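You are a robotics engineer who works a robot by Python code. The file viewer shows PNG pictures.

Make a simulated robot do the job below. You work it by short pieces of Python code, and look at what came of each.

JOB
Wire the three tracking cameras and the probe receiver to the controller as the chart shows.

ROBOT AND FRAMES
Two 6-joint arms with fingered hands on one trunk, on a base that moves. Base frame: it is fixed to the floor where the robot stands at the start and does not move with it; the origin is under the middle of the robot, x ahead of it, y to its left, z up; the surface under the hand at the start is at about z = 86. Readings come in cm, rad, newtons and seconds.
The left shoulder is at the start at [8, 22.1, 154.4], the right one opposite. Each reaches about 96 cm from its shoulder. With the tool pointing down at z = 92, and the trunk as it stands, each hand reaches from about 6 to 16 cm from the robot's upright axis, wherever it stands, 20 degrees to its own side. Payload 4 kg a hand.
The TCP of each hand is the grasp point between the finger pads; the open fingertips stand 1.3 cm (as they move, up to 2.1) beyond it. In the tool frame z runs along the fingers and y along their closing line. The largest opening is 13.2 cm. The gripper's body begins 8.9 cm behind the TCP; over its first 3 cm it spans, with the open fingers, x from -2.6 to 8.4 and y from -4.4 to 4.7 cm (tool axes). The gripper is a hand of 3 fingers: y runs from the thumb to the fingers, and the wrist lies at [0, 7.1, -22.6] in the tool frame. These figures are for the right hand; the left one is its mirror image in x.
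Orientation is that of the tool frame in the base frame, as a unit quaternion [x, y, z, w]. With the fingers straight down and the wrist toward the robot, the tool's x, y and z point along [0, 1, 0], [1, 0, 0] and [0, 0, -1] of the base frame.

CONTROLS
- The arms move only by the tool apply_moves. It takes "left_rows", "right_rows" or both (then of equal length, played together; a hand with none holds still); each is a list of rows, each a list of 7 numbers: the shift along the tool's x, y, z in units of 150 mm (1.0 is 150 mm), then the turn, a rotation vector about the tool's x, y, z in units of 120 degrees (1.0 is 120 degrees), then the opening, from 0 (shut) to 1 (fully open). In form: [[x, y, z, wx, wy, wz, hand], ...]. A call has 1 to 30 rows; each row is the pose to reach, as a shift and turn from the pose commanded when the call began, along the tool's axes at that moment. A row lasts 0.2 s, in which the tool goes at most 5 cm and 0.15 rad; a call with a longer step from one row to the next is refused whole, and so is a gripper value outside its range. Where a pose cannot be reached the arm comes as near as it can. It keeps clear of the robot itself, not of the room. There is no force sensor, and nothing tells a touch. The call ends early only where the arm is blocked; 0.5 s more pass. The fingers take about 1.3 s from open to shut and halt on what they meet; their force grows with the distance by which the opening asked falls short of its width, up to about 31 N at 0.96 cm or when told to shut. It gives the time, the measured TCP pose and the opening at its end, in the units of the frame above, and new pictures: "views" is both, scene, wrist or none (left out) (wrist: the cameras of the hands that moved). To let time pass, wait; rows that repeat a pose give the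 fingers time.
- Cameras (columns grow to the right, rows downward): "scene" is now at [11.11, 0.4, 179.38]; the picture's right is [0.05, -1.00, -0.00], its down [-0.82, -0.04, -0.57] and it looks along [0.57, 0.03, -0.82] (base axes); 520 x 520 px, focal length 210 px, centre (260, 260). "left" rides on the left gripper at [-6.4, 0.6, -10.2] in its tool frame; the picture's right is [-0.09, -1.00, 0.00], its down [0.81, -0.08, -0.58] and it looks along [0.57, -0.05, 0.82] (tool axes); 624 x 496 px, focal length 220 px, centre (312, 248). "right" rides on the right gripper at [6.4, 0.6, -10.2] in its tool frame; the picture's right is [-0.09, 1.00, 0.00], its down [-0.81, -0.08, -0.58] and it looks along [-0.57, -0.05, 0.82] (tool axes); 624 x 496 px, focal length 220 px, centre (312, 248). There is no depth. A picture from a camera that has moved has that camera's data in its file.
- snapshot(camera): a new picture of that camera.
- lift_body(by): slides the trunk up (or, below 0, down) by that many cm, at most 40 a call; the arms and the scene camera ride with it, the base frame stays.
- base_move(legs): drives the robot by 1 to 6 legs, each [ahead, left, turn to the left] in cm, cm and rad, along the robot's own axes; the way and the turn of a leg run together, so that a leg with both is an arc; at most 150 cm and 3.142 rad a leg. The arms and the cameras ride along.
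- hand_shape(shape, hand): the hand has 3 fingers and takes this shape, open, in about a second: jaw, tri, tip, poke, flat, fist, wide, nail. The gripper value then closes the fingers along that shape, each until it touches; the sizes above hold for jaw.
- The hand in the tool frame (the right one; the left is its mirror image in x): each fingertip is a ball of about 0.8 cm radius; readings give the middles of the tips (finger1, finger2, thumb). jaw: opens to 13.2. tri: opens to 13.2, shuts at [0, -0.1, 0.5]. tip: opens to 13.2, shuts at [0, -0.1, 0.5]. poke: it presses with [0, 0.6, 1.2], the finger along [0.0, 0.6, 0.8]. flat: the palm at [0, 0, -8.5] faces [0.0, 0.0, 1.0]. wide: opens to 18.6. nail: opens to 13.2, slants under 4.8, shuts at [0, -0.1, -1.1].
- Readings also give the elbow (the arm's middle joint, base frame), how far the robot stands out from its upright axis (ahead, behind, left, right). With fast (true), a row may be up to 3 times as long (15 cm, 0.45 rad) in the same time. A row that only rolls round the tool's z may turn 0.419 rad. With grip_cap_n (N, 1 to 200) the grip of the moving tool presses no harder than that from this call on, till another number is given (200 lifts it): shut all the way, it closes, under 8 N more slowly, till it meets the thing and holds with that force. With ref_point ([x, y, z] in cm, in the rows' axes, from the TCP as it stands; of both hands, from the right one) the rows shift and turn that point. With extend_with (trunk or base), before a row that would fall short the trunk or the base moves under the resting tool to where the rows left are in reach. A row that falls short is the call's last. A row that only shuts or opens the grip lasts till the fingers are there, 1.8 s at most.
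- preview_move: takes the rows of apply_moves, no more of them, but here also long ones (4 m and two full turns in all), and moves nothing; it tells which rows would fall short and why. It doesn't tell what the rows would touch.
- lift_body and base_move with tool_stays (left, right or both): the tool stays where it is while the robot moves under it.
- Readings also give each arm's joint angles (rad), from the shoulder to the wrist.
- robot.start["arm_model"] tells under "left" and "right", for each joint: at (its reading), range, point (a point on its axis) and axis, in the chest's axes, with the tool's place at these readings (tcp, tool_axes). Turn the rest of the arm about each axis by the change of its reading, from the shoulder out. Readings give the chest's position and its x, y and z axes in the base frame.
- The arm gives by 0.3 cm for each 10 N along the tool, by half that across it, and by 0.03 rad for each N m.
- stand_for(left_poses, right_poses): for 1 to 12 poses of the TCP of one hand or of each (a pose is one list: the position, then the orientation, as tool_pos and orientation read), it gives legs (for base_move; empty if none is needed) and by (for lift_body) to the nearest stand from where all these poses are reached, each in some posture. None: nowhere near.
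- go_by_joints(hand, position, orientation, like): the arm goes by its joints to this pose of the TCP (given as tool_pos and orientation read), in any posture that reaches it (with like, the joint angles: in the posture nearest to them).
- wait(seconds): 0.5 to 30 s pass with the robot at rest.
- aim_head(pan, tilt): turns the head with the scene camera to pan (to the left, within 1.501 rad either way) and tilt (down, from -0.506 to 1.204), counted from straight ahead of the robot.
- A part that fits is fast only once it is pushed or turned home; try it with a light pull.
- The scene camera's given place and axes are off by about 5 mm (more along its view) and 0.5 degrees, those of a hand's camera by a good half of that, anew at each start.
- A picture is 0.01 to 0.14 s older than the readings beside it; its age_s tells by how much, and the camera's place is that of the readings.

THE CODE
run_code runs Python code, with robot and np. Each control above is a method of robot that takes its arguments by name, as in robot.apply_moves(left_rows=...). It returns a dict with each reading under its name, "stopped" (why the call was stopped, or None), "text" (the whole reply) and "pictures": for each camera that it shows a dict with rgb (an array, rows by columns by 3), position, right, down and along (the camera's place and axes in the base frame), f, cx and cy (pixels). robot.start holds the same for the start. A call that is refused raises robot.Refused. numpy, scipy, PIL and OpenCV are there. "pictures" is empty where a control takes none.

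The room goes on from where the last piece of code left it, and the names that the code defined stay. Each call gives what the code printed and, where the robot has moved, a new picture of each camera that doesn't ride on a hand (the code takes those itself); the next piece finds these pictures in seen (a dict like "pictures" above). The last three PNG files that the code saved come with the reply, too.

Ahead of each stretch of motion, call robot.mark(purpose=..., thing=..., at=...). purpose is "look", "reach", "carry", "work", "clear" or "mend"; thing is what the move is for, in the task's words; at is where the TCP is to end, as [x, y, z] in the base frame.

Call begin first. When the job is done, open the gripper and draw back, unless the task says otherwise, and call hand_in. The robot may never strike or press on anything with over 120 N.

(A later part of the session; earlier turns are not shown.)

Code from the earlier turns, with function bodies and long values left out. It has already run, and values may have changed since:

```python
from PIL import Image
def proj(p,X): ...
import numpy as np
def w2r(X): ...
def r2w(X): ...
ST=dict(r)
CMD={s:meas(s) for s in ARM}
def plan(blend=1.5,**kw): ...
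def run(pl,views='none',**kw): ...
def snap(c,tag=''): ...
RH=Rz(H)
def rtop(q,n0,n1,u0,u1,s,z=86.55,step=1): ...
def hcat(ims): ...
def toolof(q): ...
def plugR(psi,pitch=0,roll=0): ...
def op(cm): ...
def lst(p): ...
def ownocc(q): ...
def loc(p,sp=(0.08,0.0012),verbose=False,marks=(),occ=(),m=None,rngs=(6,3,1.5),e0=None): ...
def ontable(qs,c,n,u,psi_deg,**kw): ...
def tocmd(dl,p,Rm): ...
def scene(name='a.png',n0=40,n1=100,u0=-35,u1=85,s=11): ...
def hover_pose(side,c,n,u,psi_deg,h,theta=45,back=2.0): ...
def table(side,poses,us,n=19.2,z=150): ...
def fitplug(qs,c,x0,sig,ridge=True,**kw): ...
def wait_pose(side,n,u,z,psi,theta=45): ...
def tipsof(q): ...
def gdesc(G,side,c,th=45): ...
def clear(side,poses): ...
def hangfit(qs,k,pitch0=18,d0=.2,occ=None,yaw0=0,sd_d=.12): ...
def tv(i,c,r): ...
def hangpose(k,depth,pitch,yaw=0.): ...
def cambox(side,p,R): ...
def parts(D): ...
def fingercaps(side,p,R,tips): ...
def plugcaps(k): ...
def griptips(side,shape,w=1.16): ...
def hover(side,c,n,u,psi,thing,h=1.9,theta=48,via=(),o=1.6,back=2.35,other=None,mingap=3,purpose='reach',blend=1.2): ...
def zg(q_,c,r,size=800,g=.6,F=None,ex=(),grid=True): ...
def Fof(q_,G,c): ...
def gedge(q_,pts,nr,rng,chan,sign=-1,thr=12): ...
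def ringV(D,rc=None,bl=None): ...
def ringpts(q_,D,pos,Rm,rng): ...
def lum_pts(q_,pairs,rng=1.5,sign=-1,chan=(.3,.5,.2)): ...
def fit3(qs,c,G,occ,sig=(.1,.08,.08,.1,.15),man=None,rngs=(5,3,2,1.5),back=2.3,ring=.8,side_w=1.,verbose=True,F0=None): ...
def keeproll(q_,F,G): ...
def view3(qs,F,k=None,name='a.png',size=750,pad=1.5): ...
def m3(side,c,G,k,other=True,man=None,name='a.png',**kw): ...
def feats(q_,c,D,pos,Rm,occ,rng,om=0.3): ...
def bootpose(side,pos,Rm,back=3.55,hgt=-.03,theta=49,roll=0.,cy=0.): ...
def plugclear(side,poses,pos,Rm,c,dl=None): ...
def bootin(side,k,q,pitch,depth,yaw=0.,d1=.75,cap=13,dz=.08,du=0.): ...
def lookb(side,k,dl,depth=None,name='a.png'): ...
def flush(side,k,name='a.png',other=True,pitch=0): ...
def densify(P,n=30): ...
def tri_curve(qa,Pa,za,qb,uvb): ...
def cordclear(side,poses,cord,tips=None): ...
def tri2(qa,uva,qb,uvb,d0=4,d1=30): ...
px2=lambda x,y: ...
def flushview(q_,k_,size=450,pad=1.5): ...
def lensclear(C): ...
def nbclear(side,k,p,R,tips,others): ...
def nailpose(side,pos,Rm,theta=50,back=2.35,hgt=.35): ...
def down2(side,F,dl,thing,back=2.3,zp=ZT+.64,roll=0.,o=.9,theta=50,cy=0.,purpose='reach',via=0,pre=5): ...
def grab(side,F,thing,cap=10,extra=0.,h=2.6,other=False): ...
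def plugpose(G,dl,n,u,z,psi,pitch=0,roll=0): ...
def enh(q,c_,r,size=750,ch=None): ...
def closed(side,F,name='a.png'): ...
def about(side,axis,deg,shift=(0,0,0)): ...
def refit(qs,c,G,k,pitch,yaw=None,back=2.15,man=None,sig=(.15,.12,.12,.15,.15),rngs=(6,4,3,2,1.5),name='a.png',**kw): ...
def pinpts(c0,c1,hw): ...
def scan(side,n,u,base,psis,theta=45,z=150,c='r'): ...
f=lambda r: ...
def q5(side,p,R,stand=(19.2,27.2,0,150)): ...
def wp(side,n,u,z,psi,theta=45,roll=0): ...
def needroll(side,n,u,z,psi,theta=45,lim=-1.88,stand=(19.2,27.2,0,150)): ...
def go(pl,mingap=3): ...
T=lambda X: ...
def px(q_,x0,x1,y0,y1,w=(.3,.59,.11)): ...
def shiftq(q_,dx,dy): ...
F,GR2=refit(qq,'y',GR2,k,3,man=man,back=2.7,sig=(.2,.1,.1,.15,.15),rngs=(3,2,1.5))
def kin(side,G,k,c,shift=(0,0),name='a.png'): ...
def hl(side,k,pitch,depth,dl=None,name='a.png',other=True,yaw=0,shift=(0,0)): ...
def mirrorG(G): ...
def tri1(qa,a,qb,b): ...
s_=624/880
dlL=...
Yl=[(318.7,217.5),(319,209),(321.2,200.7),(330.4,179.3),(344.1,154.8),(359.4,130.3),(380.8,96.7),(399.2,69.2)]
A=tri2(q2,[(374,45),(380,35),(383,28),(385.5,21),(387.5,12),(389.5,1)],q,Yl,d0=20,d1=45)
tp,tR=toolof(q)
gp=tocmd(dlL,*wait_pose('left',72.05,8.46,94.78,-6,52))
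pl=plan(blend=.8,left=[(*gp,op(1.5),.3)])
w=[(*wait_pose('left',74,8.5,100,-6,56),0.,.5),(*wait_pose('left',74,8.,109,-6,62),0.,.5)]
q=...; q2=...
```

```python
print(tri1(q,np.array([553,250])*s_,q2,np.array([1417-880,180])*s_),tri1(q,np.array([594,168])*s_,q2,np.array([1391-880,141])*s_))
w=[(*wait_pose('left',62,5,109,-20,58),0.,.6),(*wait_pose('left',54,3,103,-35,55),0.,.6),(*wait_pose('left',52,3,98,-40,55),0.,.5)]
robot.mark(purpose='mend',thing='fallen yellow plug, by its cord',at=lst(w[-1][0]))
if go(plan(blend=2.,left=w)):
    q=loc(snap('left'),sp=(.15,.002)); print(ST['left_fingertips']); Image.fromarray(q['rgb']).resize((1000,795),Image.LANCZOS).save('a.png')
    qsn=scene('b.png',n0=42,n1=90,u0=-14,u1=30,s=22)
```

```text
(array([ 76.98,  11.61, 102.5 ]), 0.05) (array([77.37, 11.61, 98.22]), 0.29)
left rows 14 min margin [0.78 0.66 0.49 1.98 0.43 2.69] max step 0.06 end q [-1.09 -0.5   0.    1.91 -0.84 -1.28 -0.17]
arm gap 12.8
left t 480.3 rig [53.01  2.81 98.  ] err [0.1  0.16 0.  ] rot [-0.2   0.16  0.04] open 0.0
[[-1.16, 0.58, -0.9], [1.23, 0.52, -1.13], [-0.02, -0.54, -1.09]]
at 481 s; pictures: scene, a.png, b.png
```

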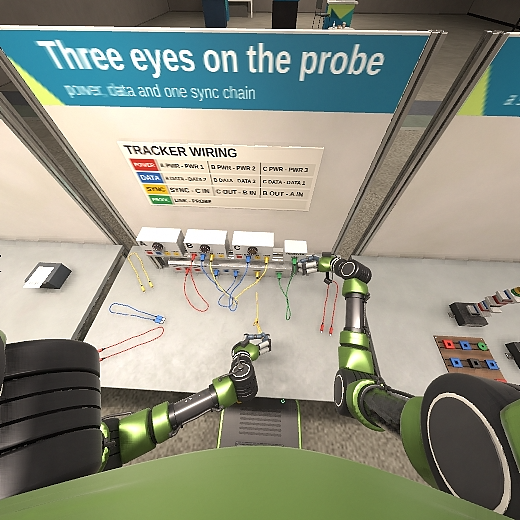

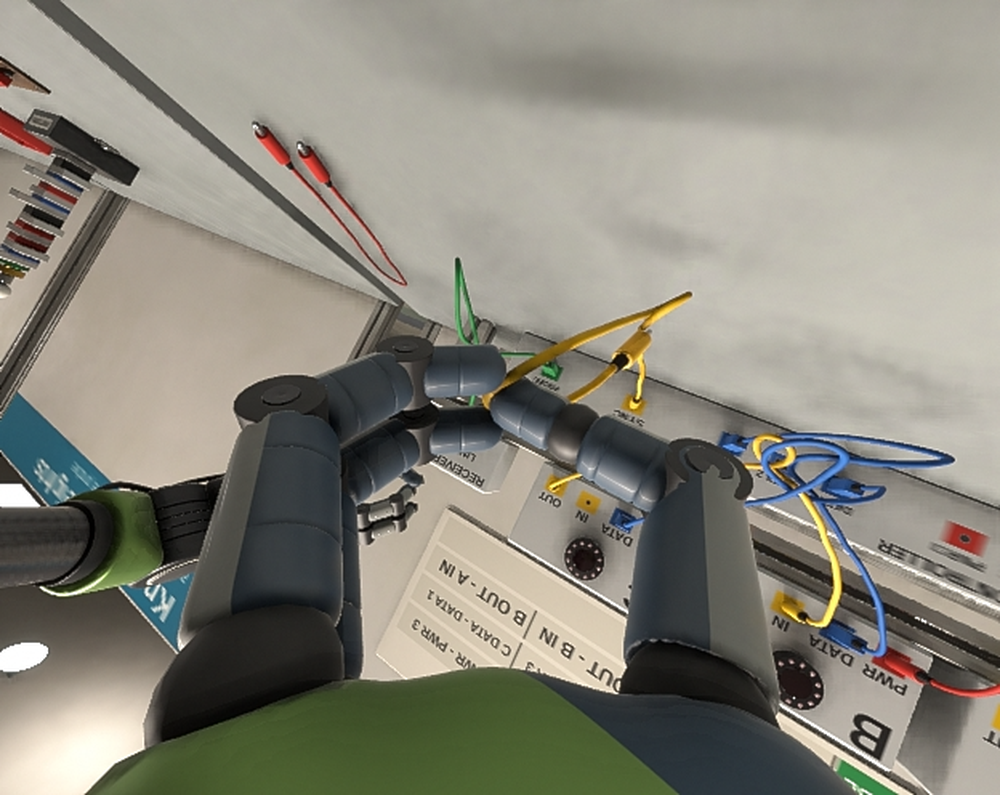

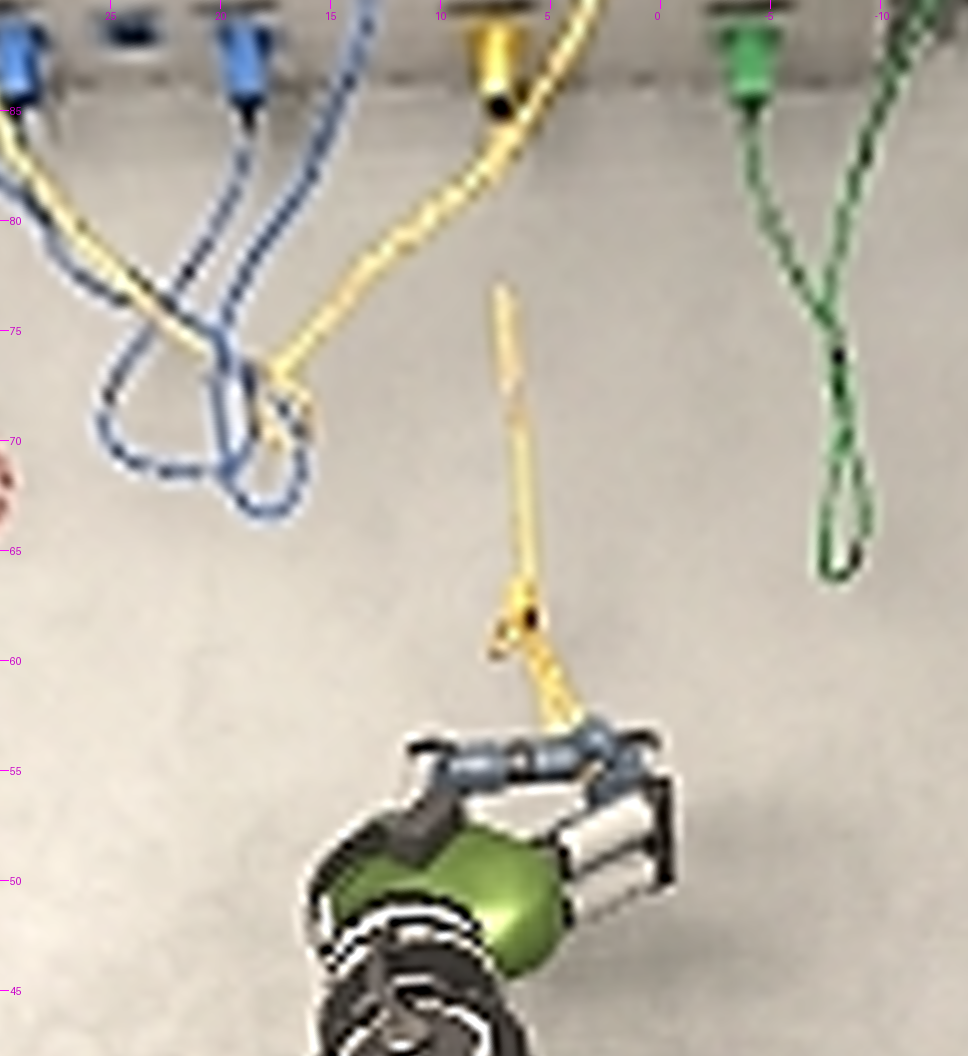

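```python
hcat([zg(q,(375,215),65,800,g=1),zg(qsn,(258,322),22,800,g=1)]).save('a.png')
X0,e=tri1(q,(388,224.5),qsn,proj(qsn,r2w([62,6,86.4]))); print(X0,e)
best=[]
for yw,pi in ((0,-30),(20,-45),(10,-20)):
    R_=plugR(np.radians(yw),np.radians(pi)); c_=r2w(X0)+R_[:,0]*1.8
    Fp=fitplug([q],'y',np.r_[w2r(c_),np.radians(yw),np.radians(pi),0],[.5,.5,.5,.4,.3,.001],occ=[ownocc(q)],sb=.1,rngs=(5,3,2,1.5))
view3([q,qsn],dict(Fp,E=[Fp['E'][0],np.zeros((0,2))]),name='b.png',size=500,pad=2.5)
```

```text
[59.64  5.76 93.42] 0.04
y mid [60.47  5.93 92.45] ypr [ 11.3 -46.8   0. ] sd [0.3  0.02 0.11] [0.7 0.8 0.1] n [78] rms 0.39 bias [0. 0.] bw 0.66
y mid [60.28  5.94 92.53] ypr [ 11.5 -47.    0. ] sd [0.29 0.02 0.1 ] [0.8 0.8 0.1] n [77] rms 0.39 bias [-0.02  0.  ] bw 0.69
y mid [60.3   5.92 92.58] ypr [ 10.4 -45.3  -0. ] sd [0.28 0.02 0.1 ] [0.8 0.9 0.1] n [66] rms 0.38 bias [0. 0.] bw 0.71
at 481 s; pictures: a.png, b.png
```

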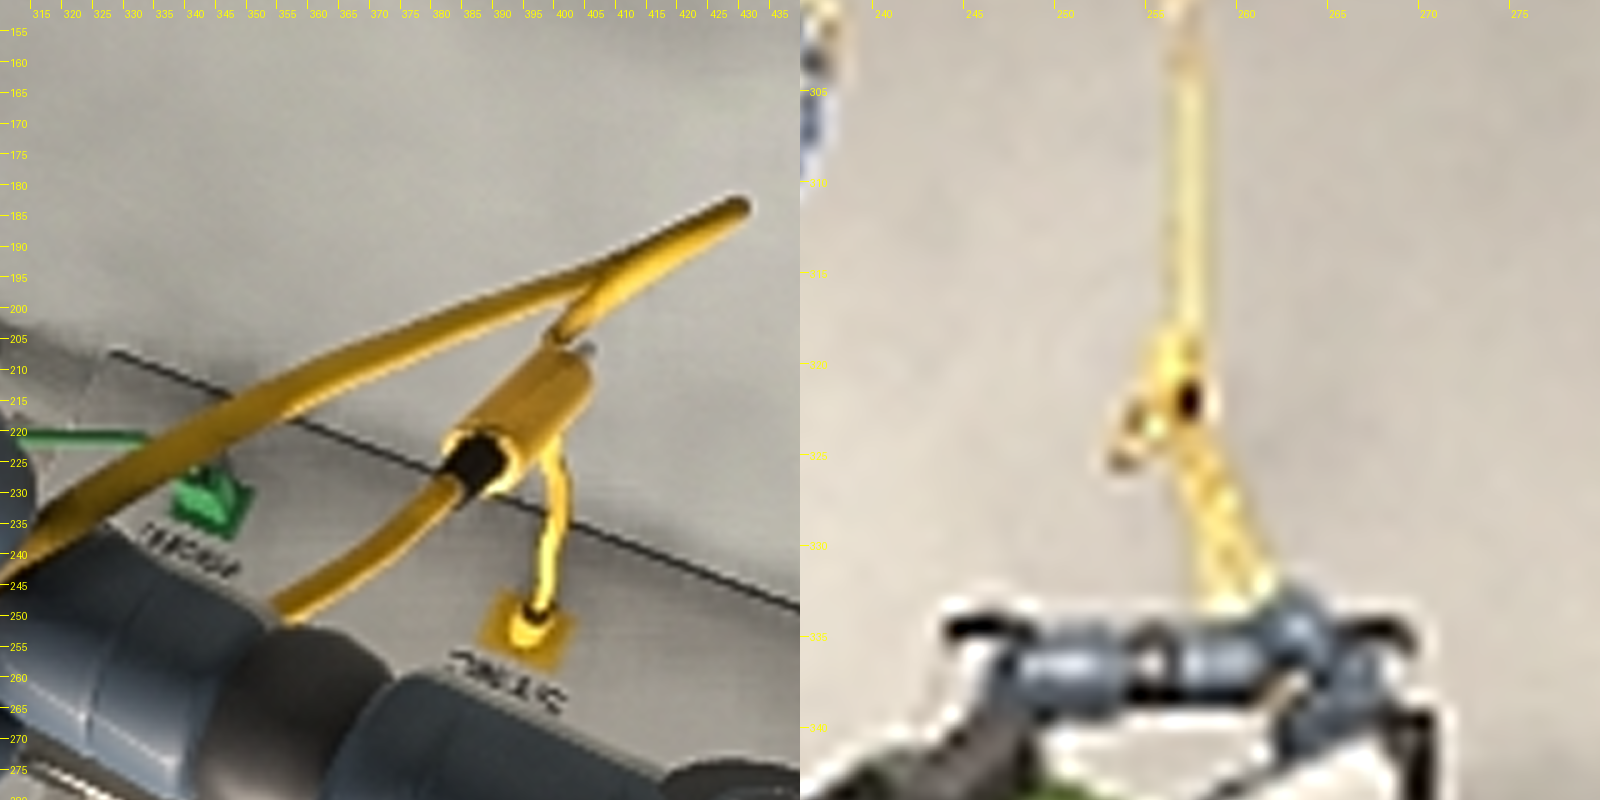

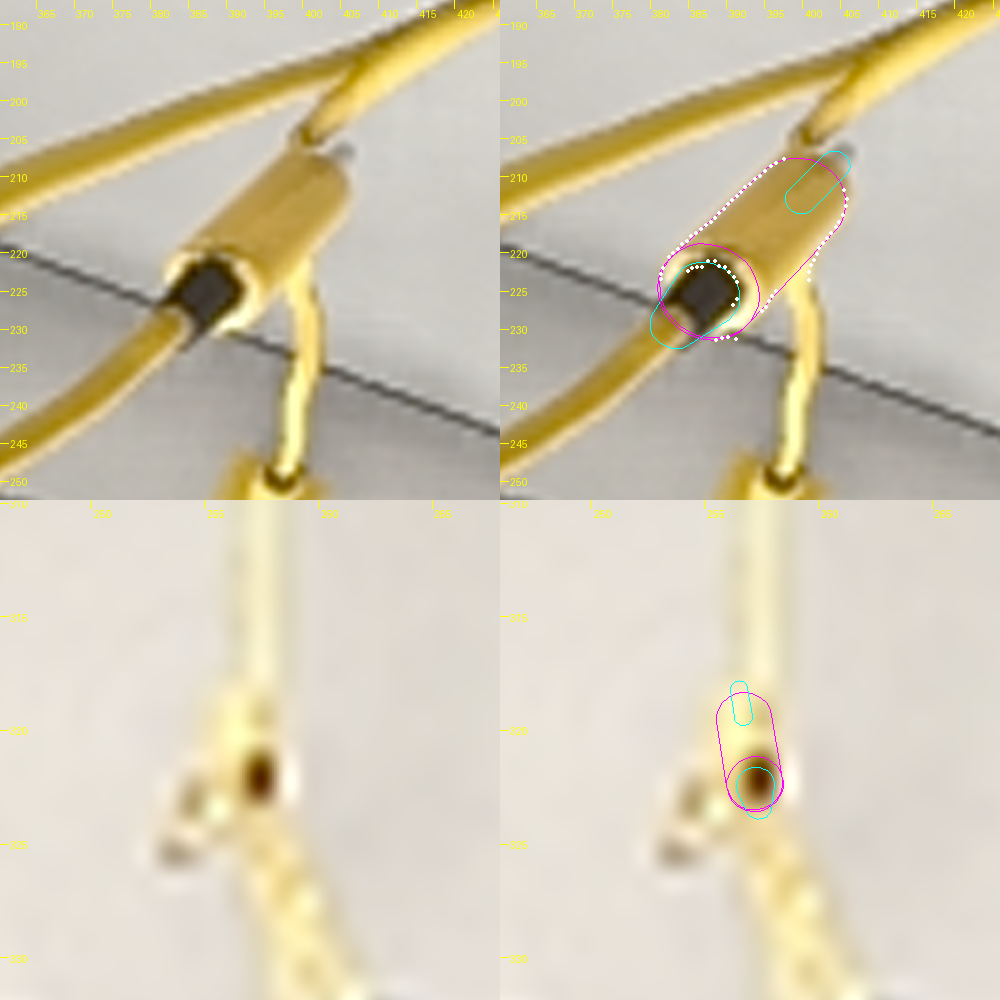

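```python
w=[(*wait_pose('left',51.5,1.5,94.5,-62,52),0.,.5),(*wait_pose('left',48,2.5,88.2,-70,48),0.,.4)]
robot.mark(purpose='mend',thing='fallen yellow plug: lay it down',at=lst(w[-1][0]))
pl=plan(blend=1.5,left=w); print(clear('left',pl['left'][::2]))
if go(pl):
    q=loc(snap('left'),sp=(.15,.002)); print(ST['left_fingertips']); Image.fromarray(q['rgb']).resize((1000,795),Image.LANCZOS).save('a.png')
    qsn=scene('b.png',n0=42,n1=90,u0=-14,u1=30,s=22)
```

```text
('max n', [53.7, 53.5, 53.9, 54.2, 53.1, 51.9], 'min z', [10.98, 9.84, 8.65, 7.21, 4.48, 1.82])
left rows 12 min margin [0.79 0.64 0.66 2.02 0.74 2.34] max step 0.09 end q [-0.86 -0.5   0.    1.66 -0.77 -0.67 -0.66]
arm gap 16.3
left t 483.5 rig [48.48  1.98 88.19] err [-0.12  0.24  0.1 ] rot [-0.05 -0.04  0.04] open 0.0
[[-1.16, 0.58, -0.9], [1.23, 0.52, -1.13], [-0.02, -0.54, -1.09]]
at 484 s; pictures: scene, a.png, b.png
```

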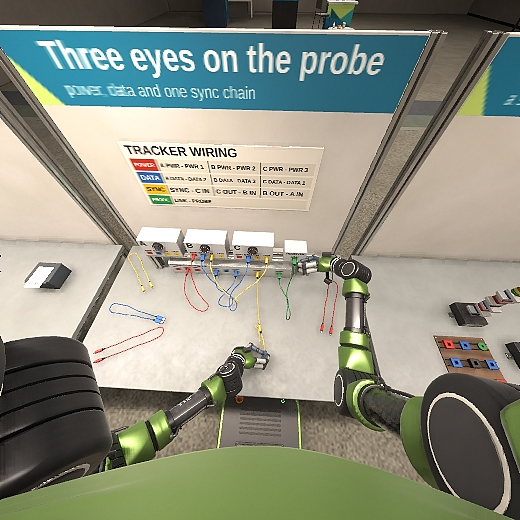

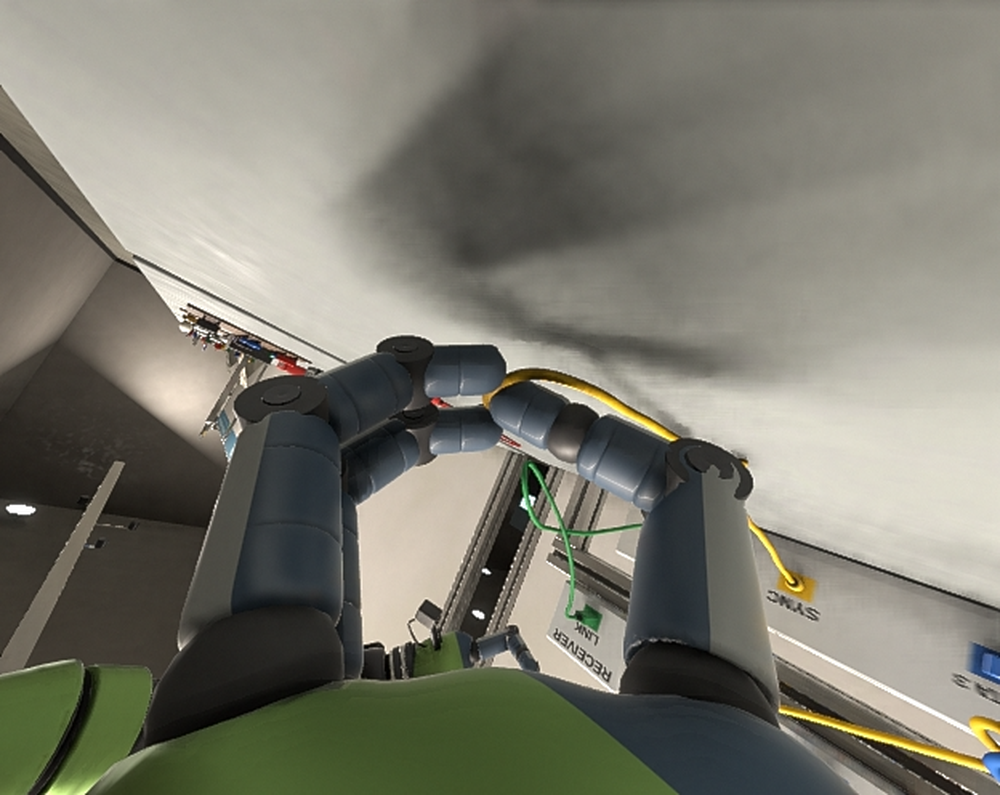

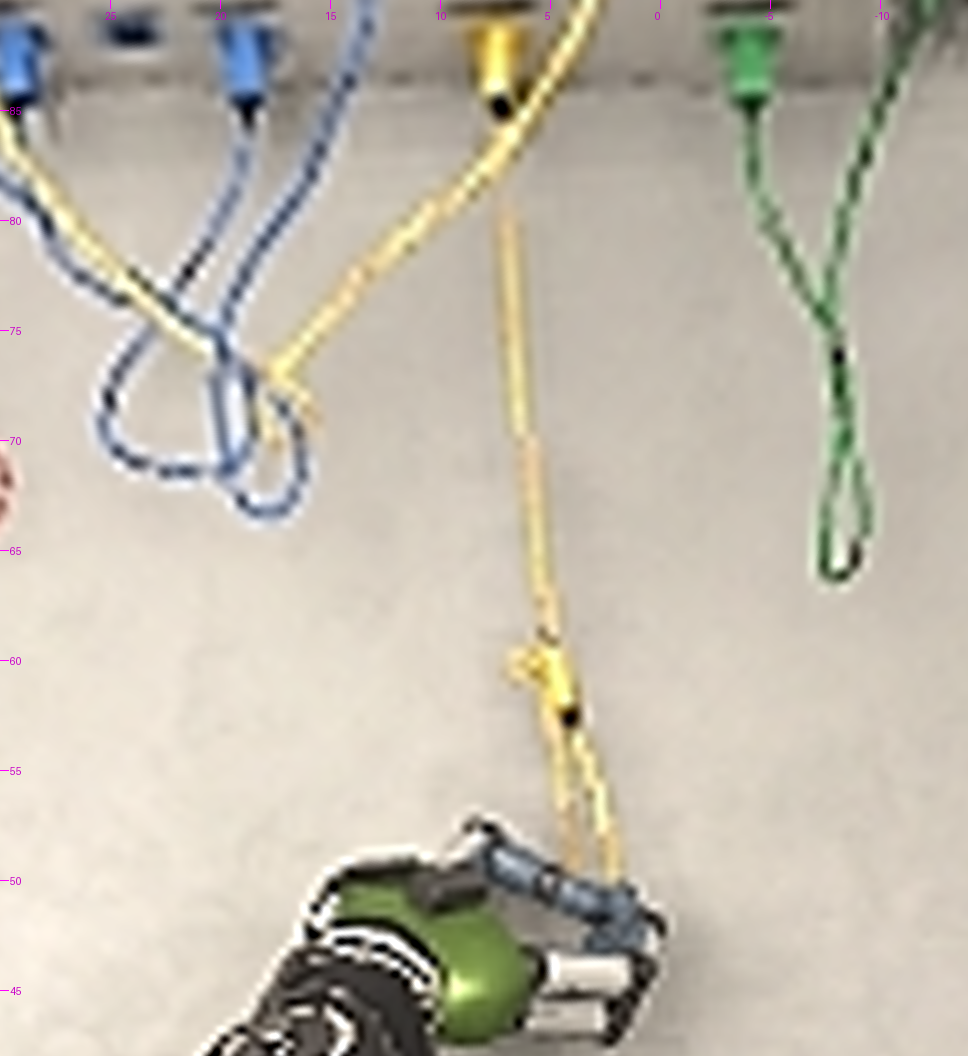

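```python
p0,R0=CMD['left']; zt=R0[:,2]
run({'left':[(p0,R0,op(1.8))]+[(p0-zt*d,R0,op(1.8)) for d in (.6,1.8,3.5)]})
qsn=scene('b.png',n0=44,n1=70,u0=-8,u1=16,s=36)
q=loc(snap('left'),sp=(.15,.002)); Image.fromarray(q['rgb']).resize((1000,795),Image.LANCZOS).save('a.png')
```

```text
left t 485.6 rig [47.66  4.31 90.63] err [0.07 0.18 0.2 ] rot [-0.03  0.06 -0.  ] open 1.91
at 486 s; pictures: scene, b.png, a.png
```

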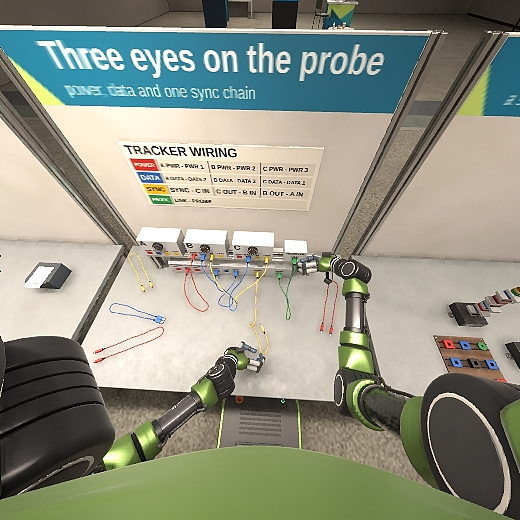

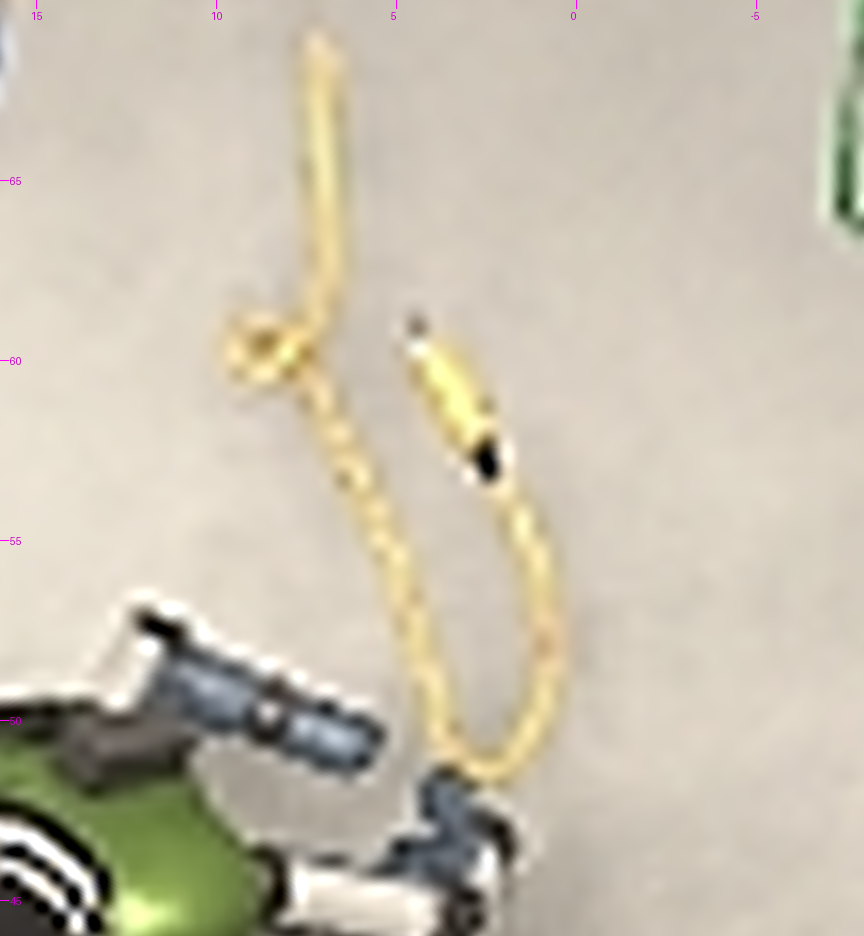

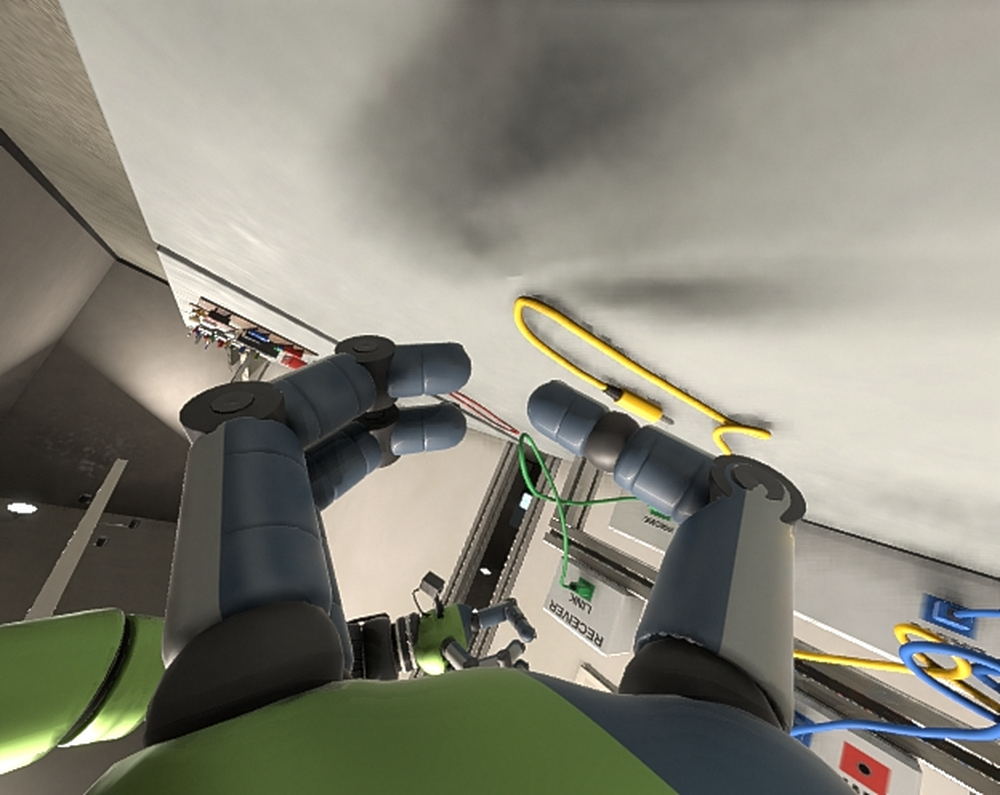

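```python
F0=ontable([q],'y',59,3.5,29,rngs=(6,3,2,1.5))
table('left',[hover_pose('left','y',59,3.5,23,2.2,theta=45),hover_pose('left','y',59,3.5,23,0,theta=45),hover_pose('left','y',65.5,7.5,28,0,theta=45),hover_pose('left','y',65.5,7.5,28,2,theta=45)],[2.6],z=157.5)
thing='other plug of the yellow cord (SYNC–C IN)'
F,dlL,q=hover('left','y',*F0['x'][:2],np.degrees(F0['x'][3])-6,thing,h=2.2,theta=45,back=2.3,via=[(*wait_pose('left',52,4,93,-20,45),op(1.6),1.)],blend=2.,purpose='mend')
```

```text
y mid [59.09  3.31 86.37] ypr [27.6 -0.  -0. ] sd [0.05 0.03 0.01] [1.3 0.3 0.1] n [86] rms 0.23 bias [-0.31  0.  ] bw 0.74
left 19.2 2.6 157.5 ['0.15[-0.4 -1.9 0.6|1.2]', '0.23[-0.4 -1.8 0.6|1.1]', '0.29[-0.5 -1.7 0.5|1.0]', '0.22[-0.5 -1.8 0.5|1.1]']
('max n', [51.4, 51.2, 53.5, 56.7, 60.4, 61.9], 'min z', [3.72, 4.72, 5.82, 5.18, 3.92, 1.9])
left rows 16 min margin [0.75 0.57 0.78 2.07 0.13 2.3 ] max step 0.18 end q [-0.97  0.1   0.    1.17 -0.46 -1.84  0.56]
arm gap 8.0
left t 489.2 rig [59.08  3.8  88.91] err [0.07 0.17 0.28] rot [ 0.2   0.14 -0.12] open 1.66
loc left 359 9 pts 188 e [-0.02  0.02  0.  ] [ 0.01 -0.11 -0.02] sd [0.028 0.039 0.066] bias -0.01 rms 0.19
true-cmd [0.02 0.2  0.21]
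y mid [58.97  3.34 86.37] ypr [28.6 -0.4  0. ] sd [0.03 0.02 0.01] [0.2 0.2 0.1] n [128] rms 0.21 bias [0. 0.] bw 0.77
[[-2.0, -1.68, 2.82], [-0.59, -0.56, 4.28], [-2.08, 2.04, 2.41]]
at 489 s; pictures: scene, a.png
```

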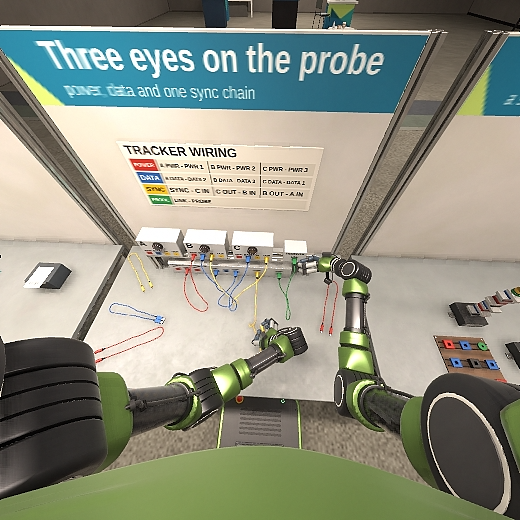

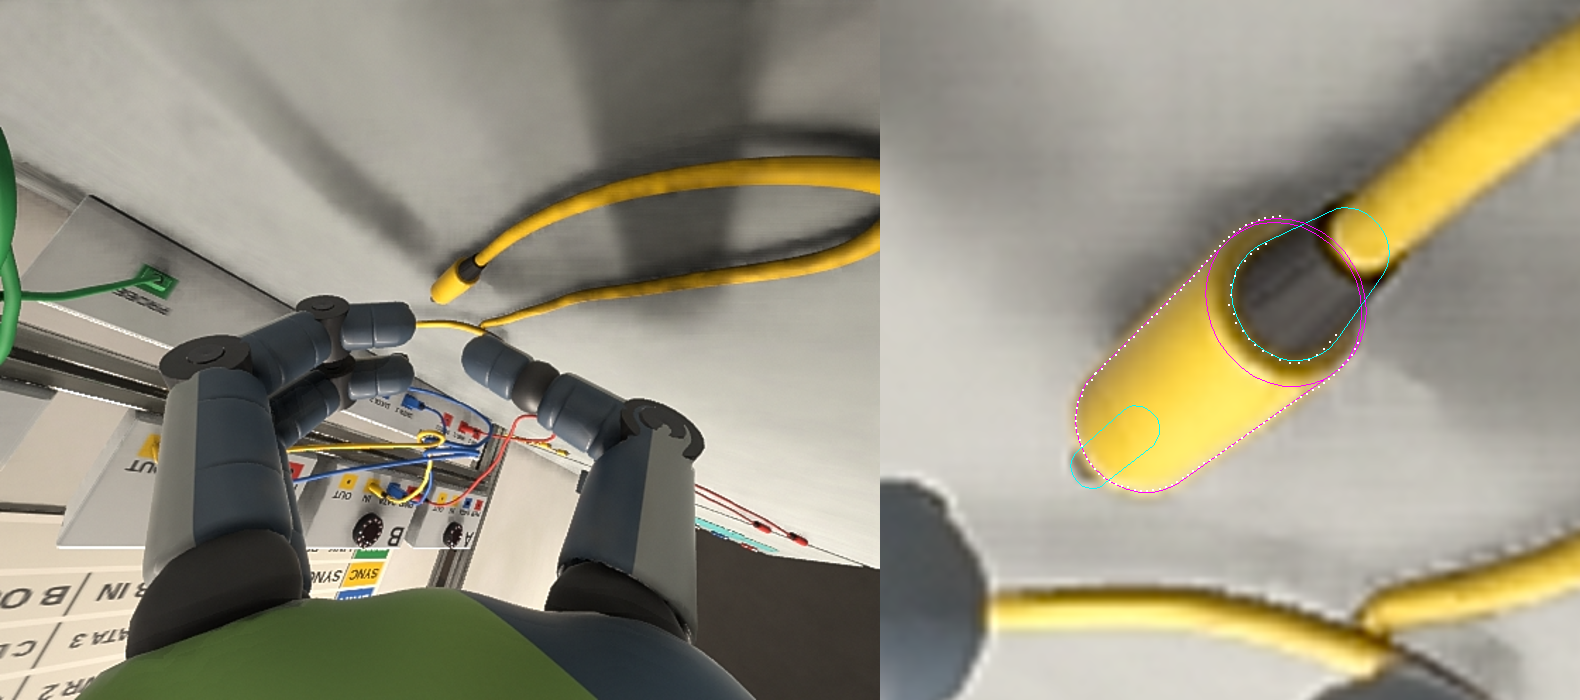

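```python
import inspect
ql=snap('left'); qr=snap('right'); qs_=snap('scene')
Image.fromarray(ql['rgb']).resize((1248,992)).save('a.png')
Image.fromarray(qr['rgb']).resize((1248,992)).save('b.png')
Image.fromarray(qs_['rgb']).resize((1040,1040)).save('c.png')
```

```text
at 489 s; pictures: a.png, b.png, c.png
```

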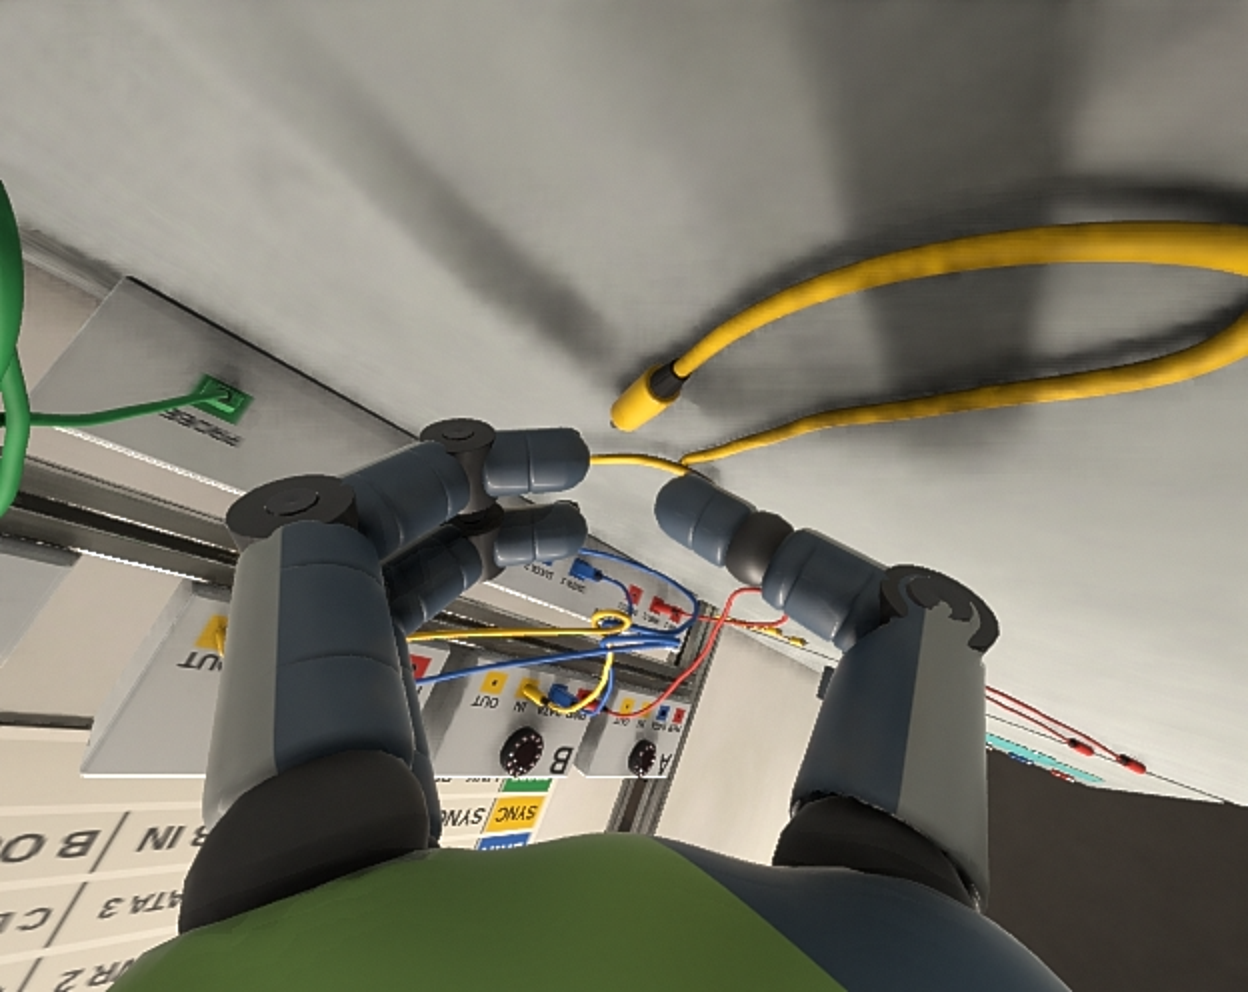

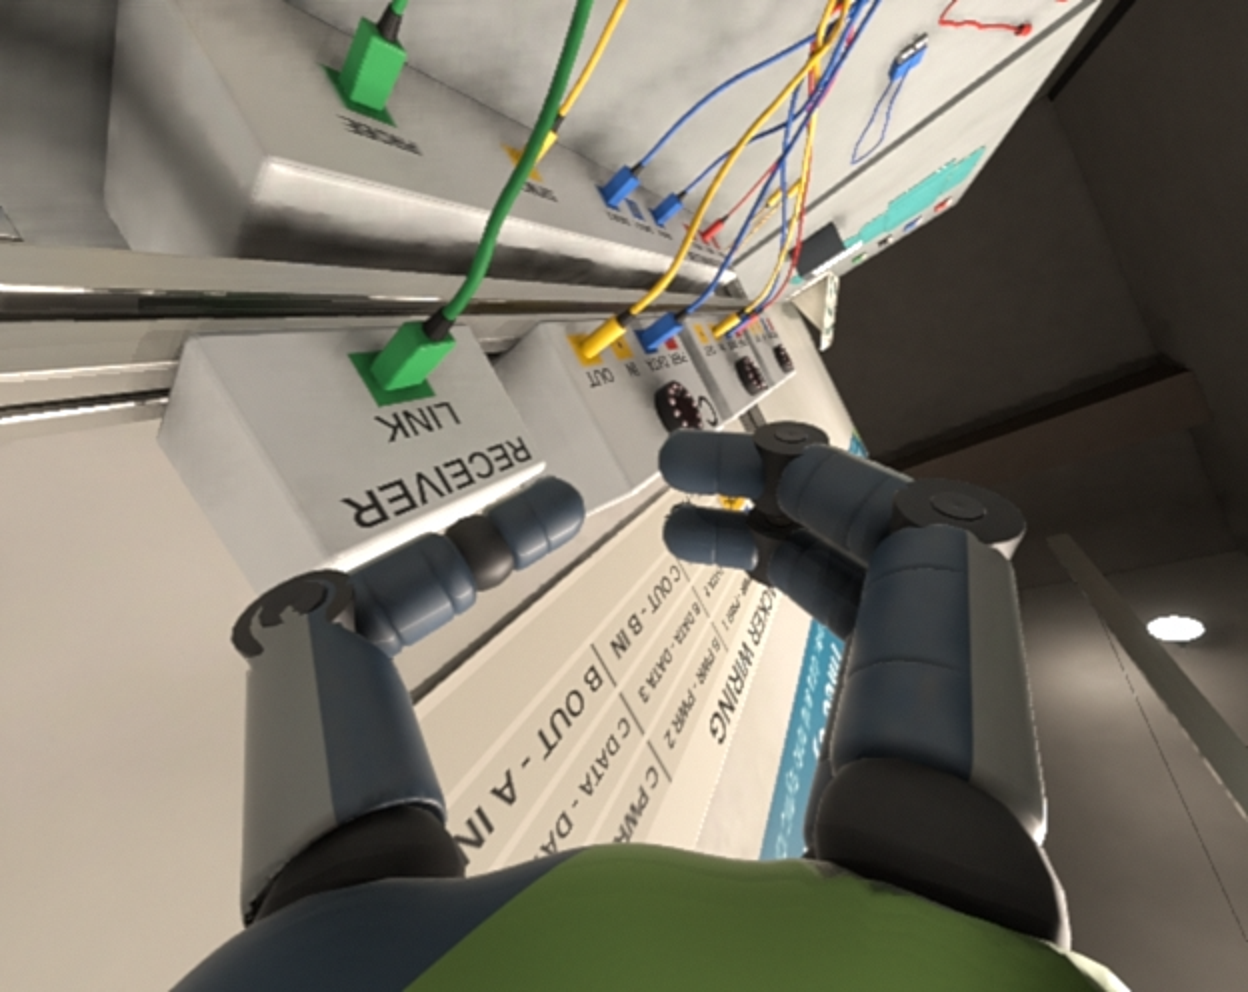

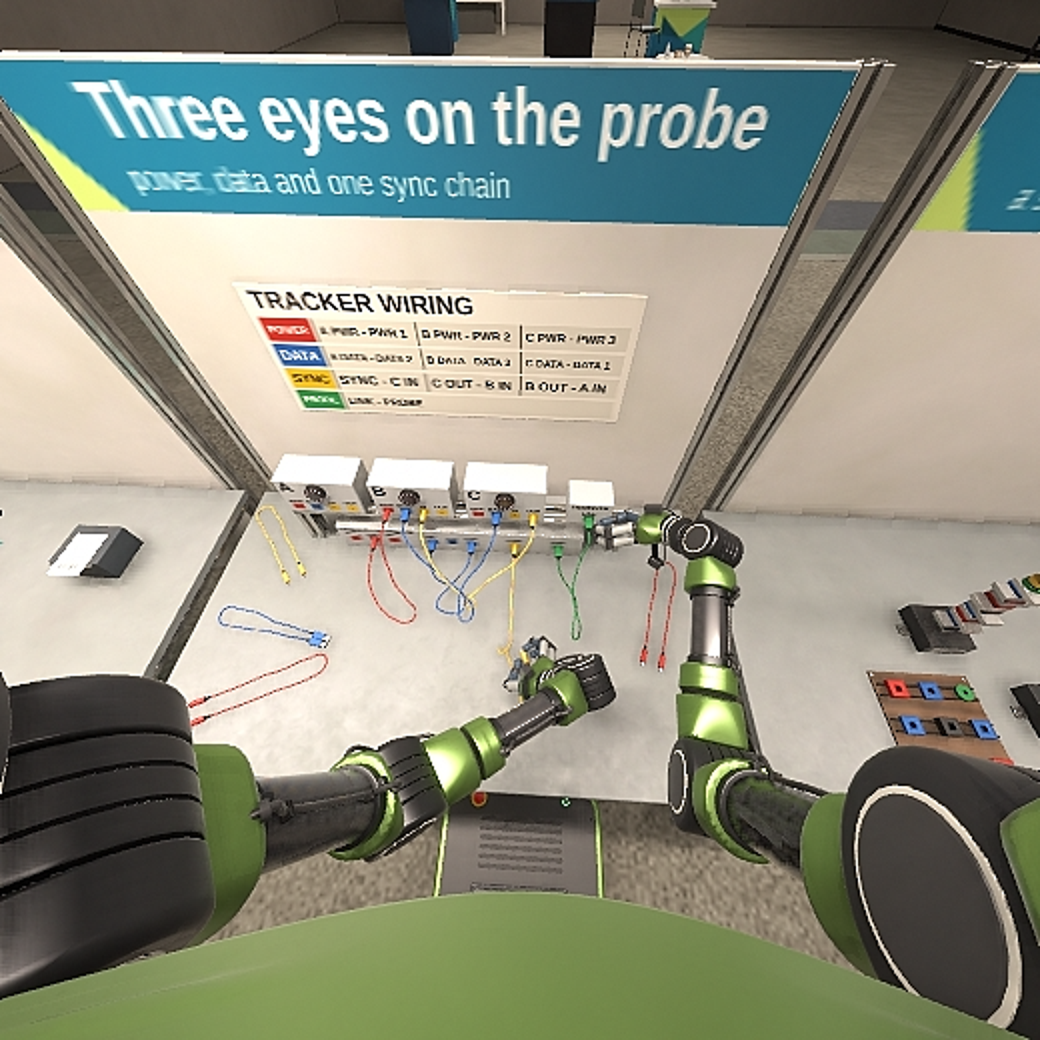

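```python
print(gdesc(GR2,'right','y'))
qS=scene('c.png',44,90,-12,30,22)
rtop(q,46,76,-6,18,36,z=86.1,step=2).save('a.png')
```

```text
('front face from pinch', array([ 2.72, -0.75, -0.16]), 'yaw,pitch,roll', array([-18.7,  -3.5,  -2.8]))
at 489 s; pictures: c.png, a.png
```

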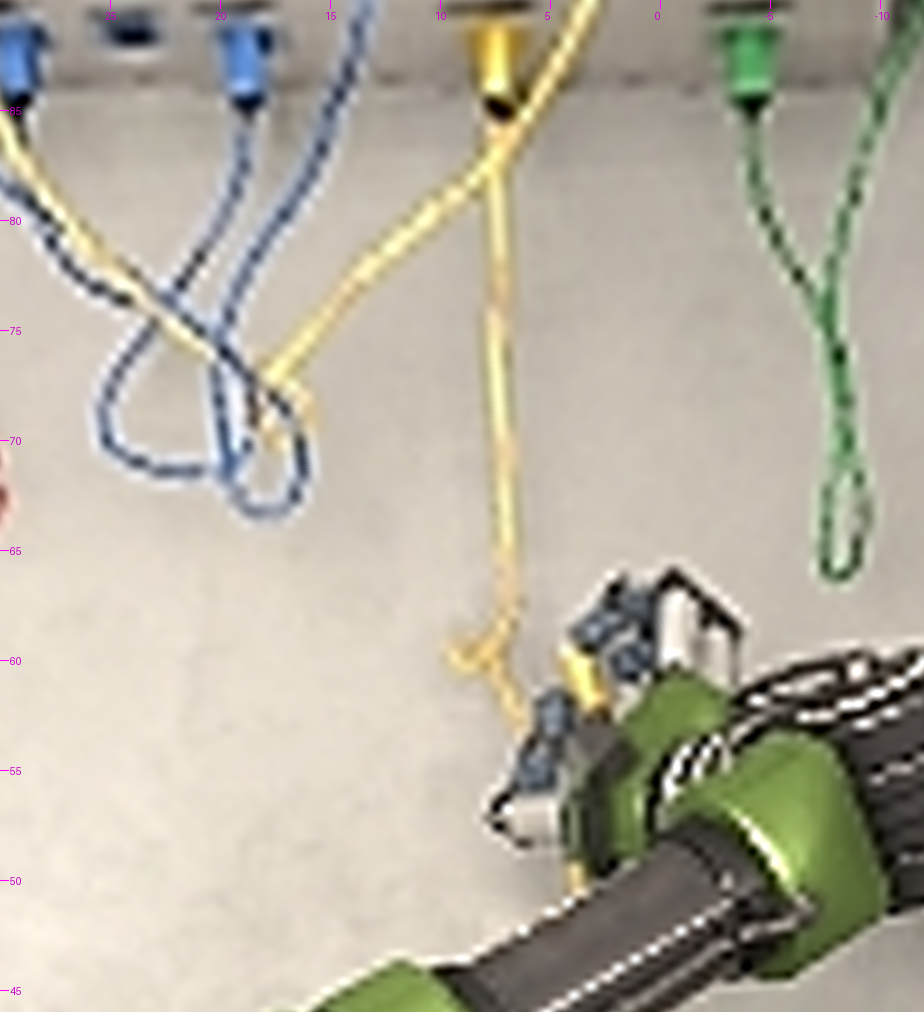

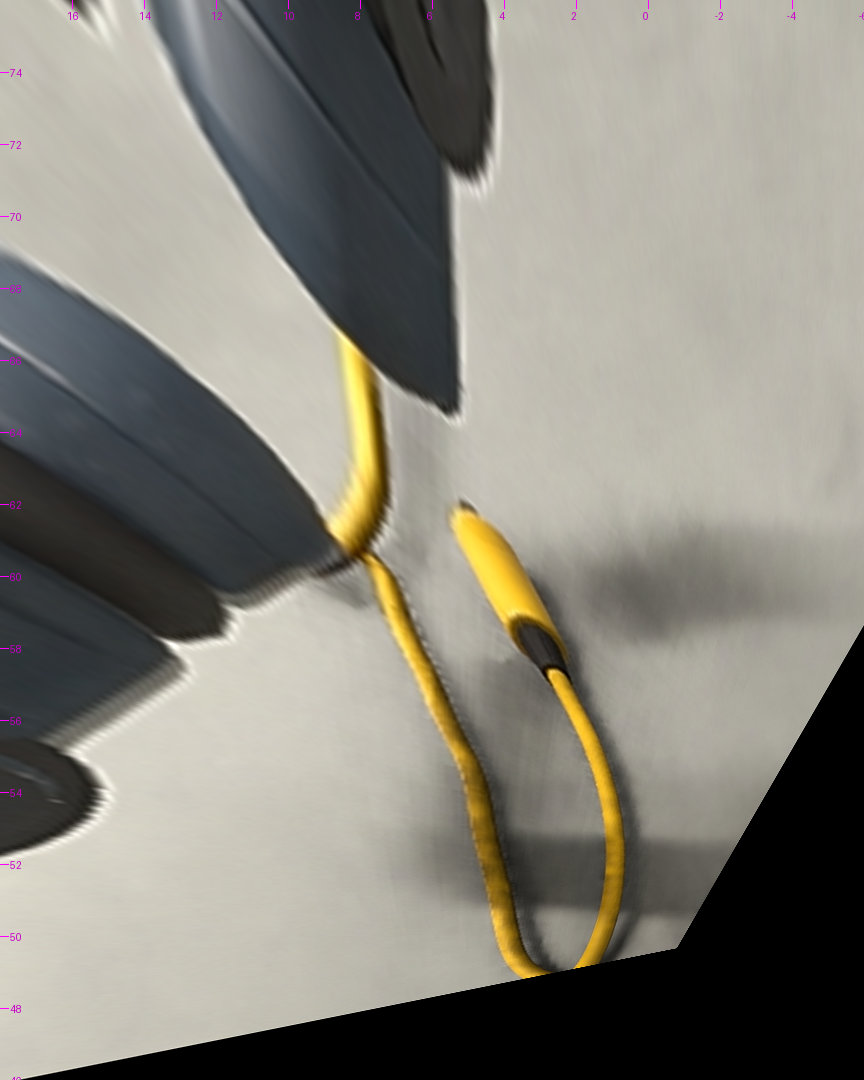

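```python
print(w2r(q['position']),w2r(qS['position']))
uvb=proj(qS,np.array([r2w([n_,u_,86.4]) for n_,u_ in [(80,7.35),(75,7.3),(70,7.1),(65,6.9),(62.5,6.75),(61,7.3)]]))
print(tri_curve(q,[(66,8.15),(65,8.0),(64,7.85),(63,7.72),(62.3,7.7)],86.1,qS,uvb).round(2))
uvb=proj(qS,np.array([r2w([n_,u_,86.4]) for n_,u_ in [(60,7.7),(58.5,6.9),(57,6.1),(54,4.8),(50,3.8),(49,3.6)]]))
print(tri_curve(q,[(59.5,7.2),(58.5,6.8),(57.5,6.3),(50,3.95)],86.1,qS,uvb).round(2))
print(F['x'],w2r(F['pos']))
zg(q,(345,215),45,900).save('a.png')
zg(qS,proj(qS,np.array([r2w([60,6,86.2])]))[0],16,900,g=1.5).save('b.png')
```

```text
[50.182 -4.223 91.915] [ 30.082   3.035 181.472]
[[64.37  6.87 86.7   0.05]
 [63.6   6.84 86.65  0.1 ]
 [62.81  6.81 86.6   0.12]
 [62.12  6.9  86.5   0.05]
 [61.67  7.08 86.4   0.08]]
[[59.66  7.4  86.    0.15]
 [58.57  6.89 86.05  0.04]
 [57.5   6.3  86.1   0.06]
 [50.    3.81 86.2   0.04]]
[58.968  3.339 86.374  0.5   -0.006  0.   ] [60.232  4.029 86.365]
at 489 s; pictures: a.png, b.png
```

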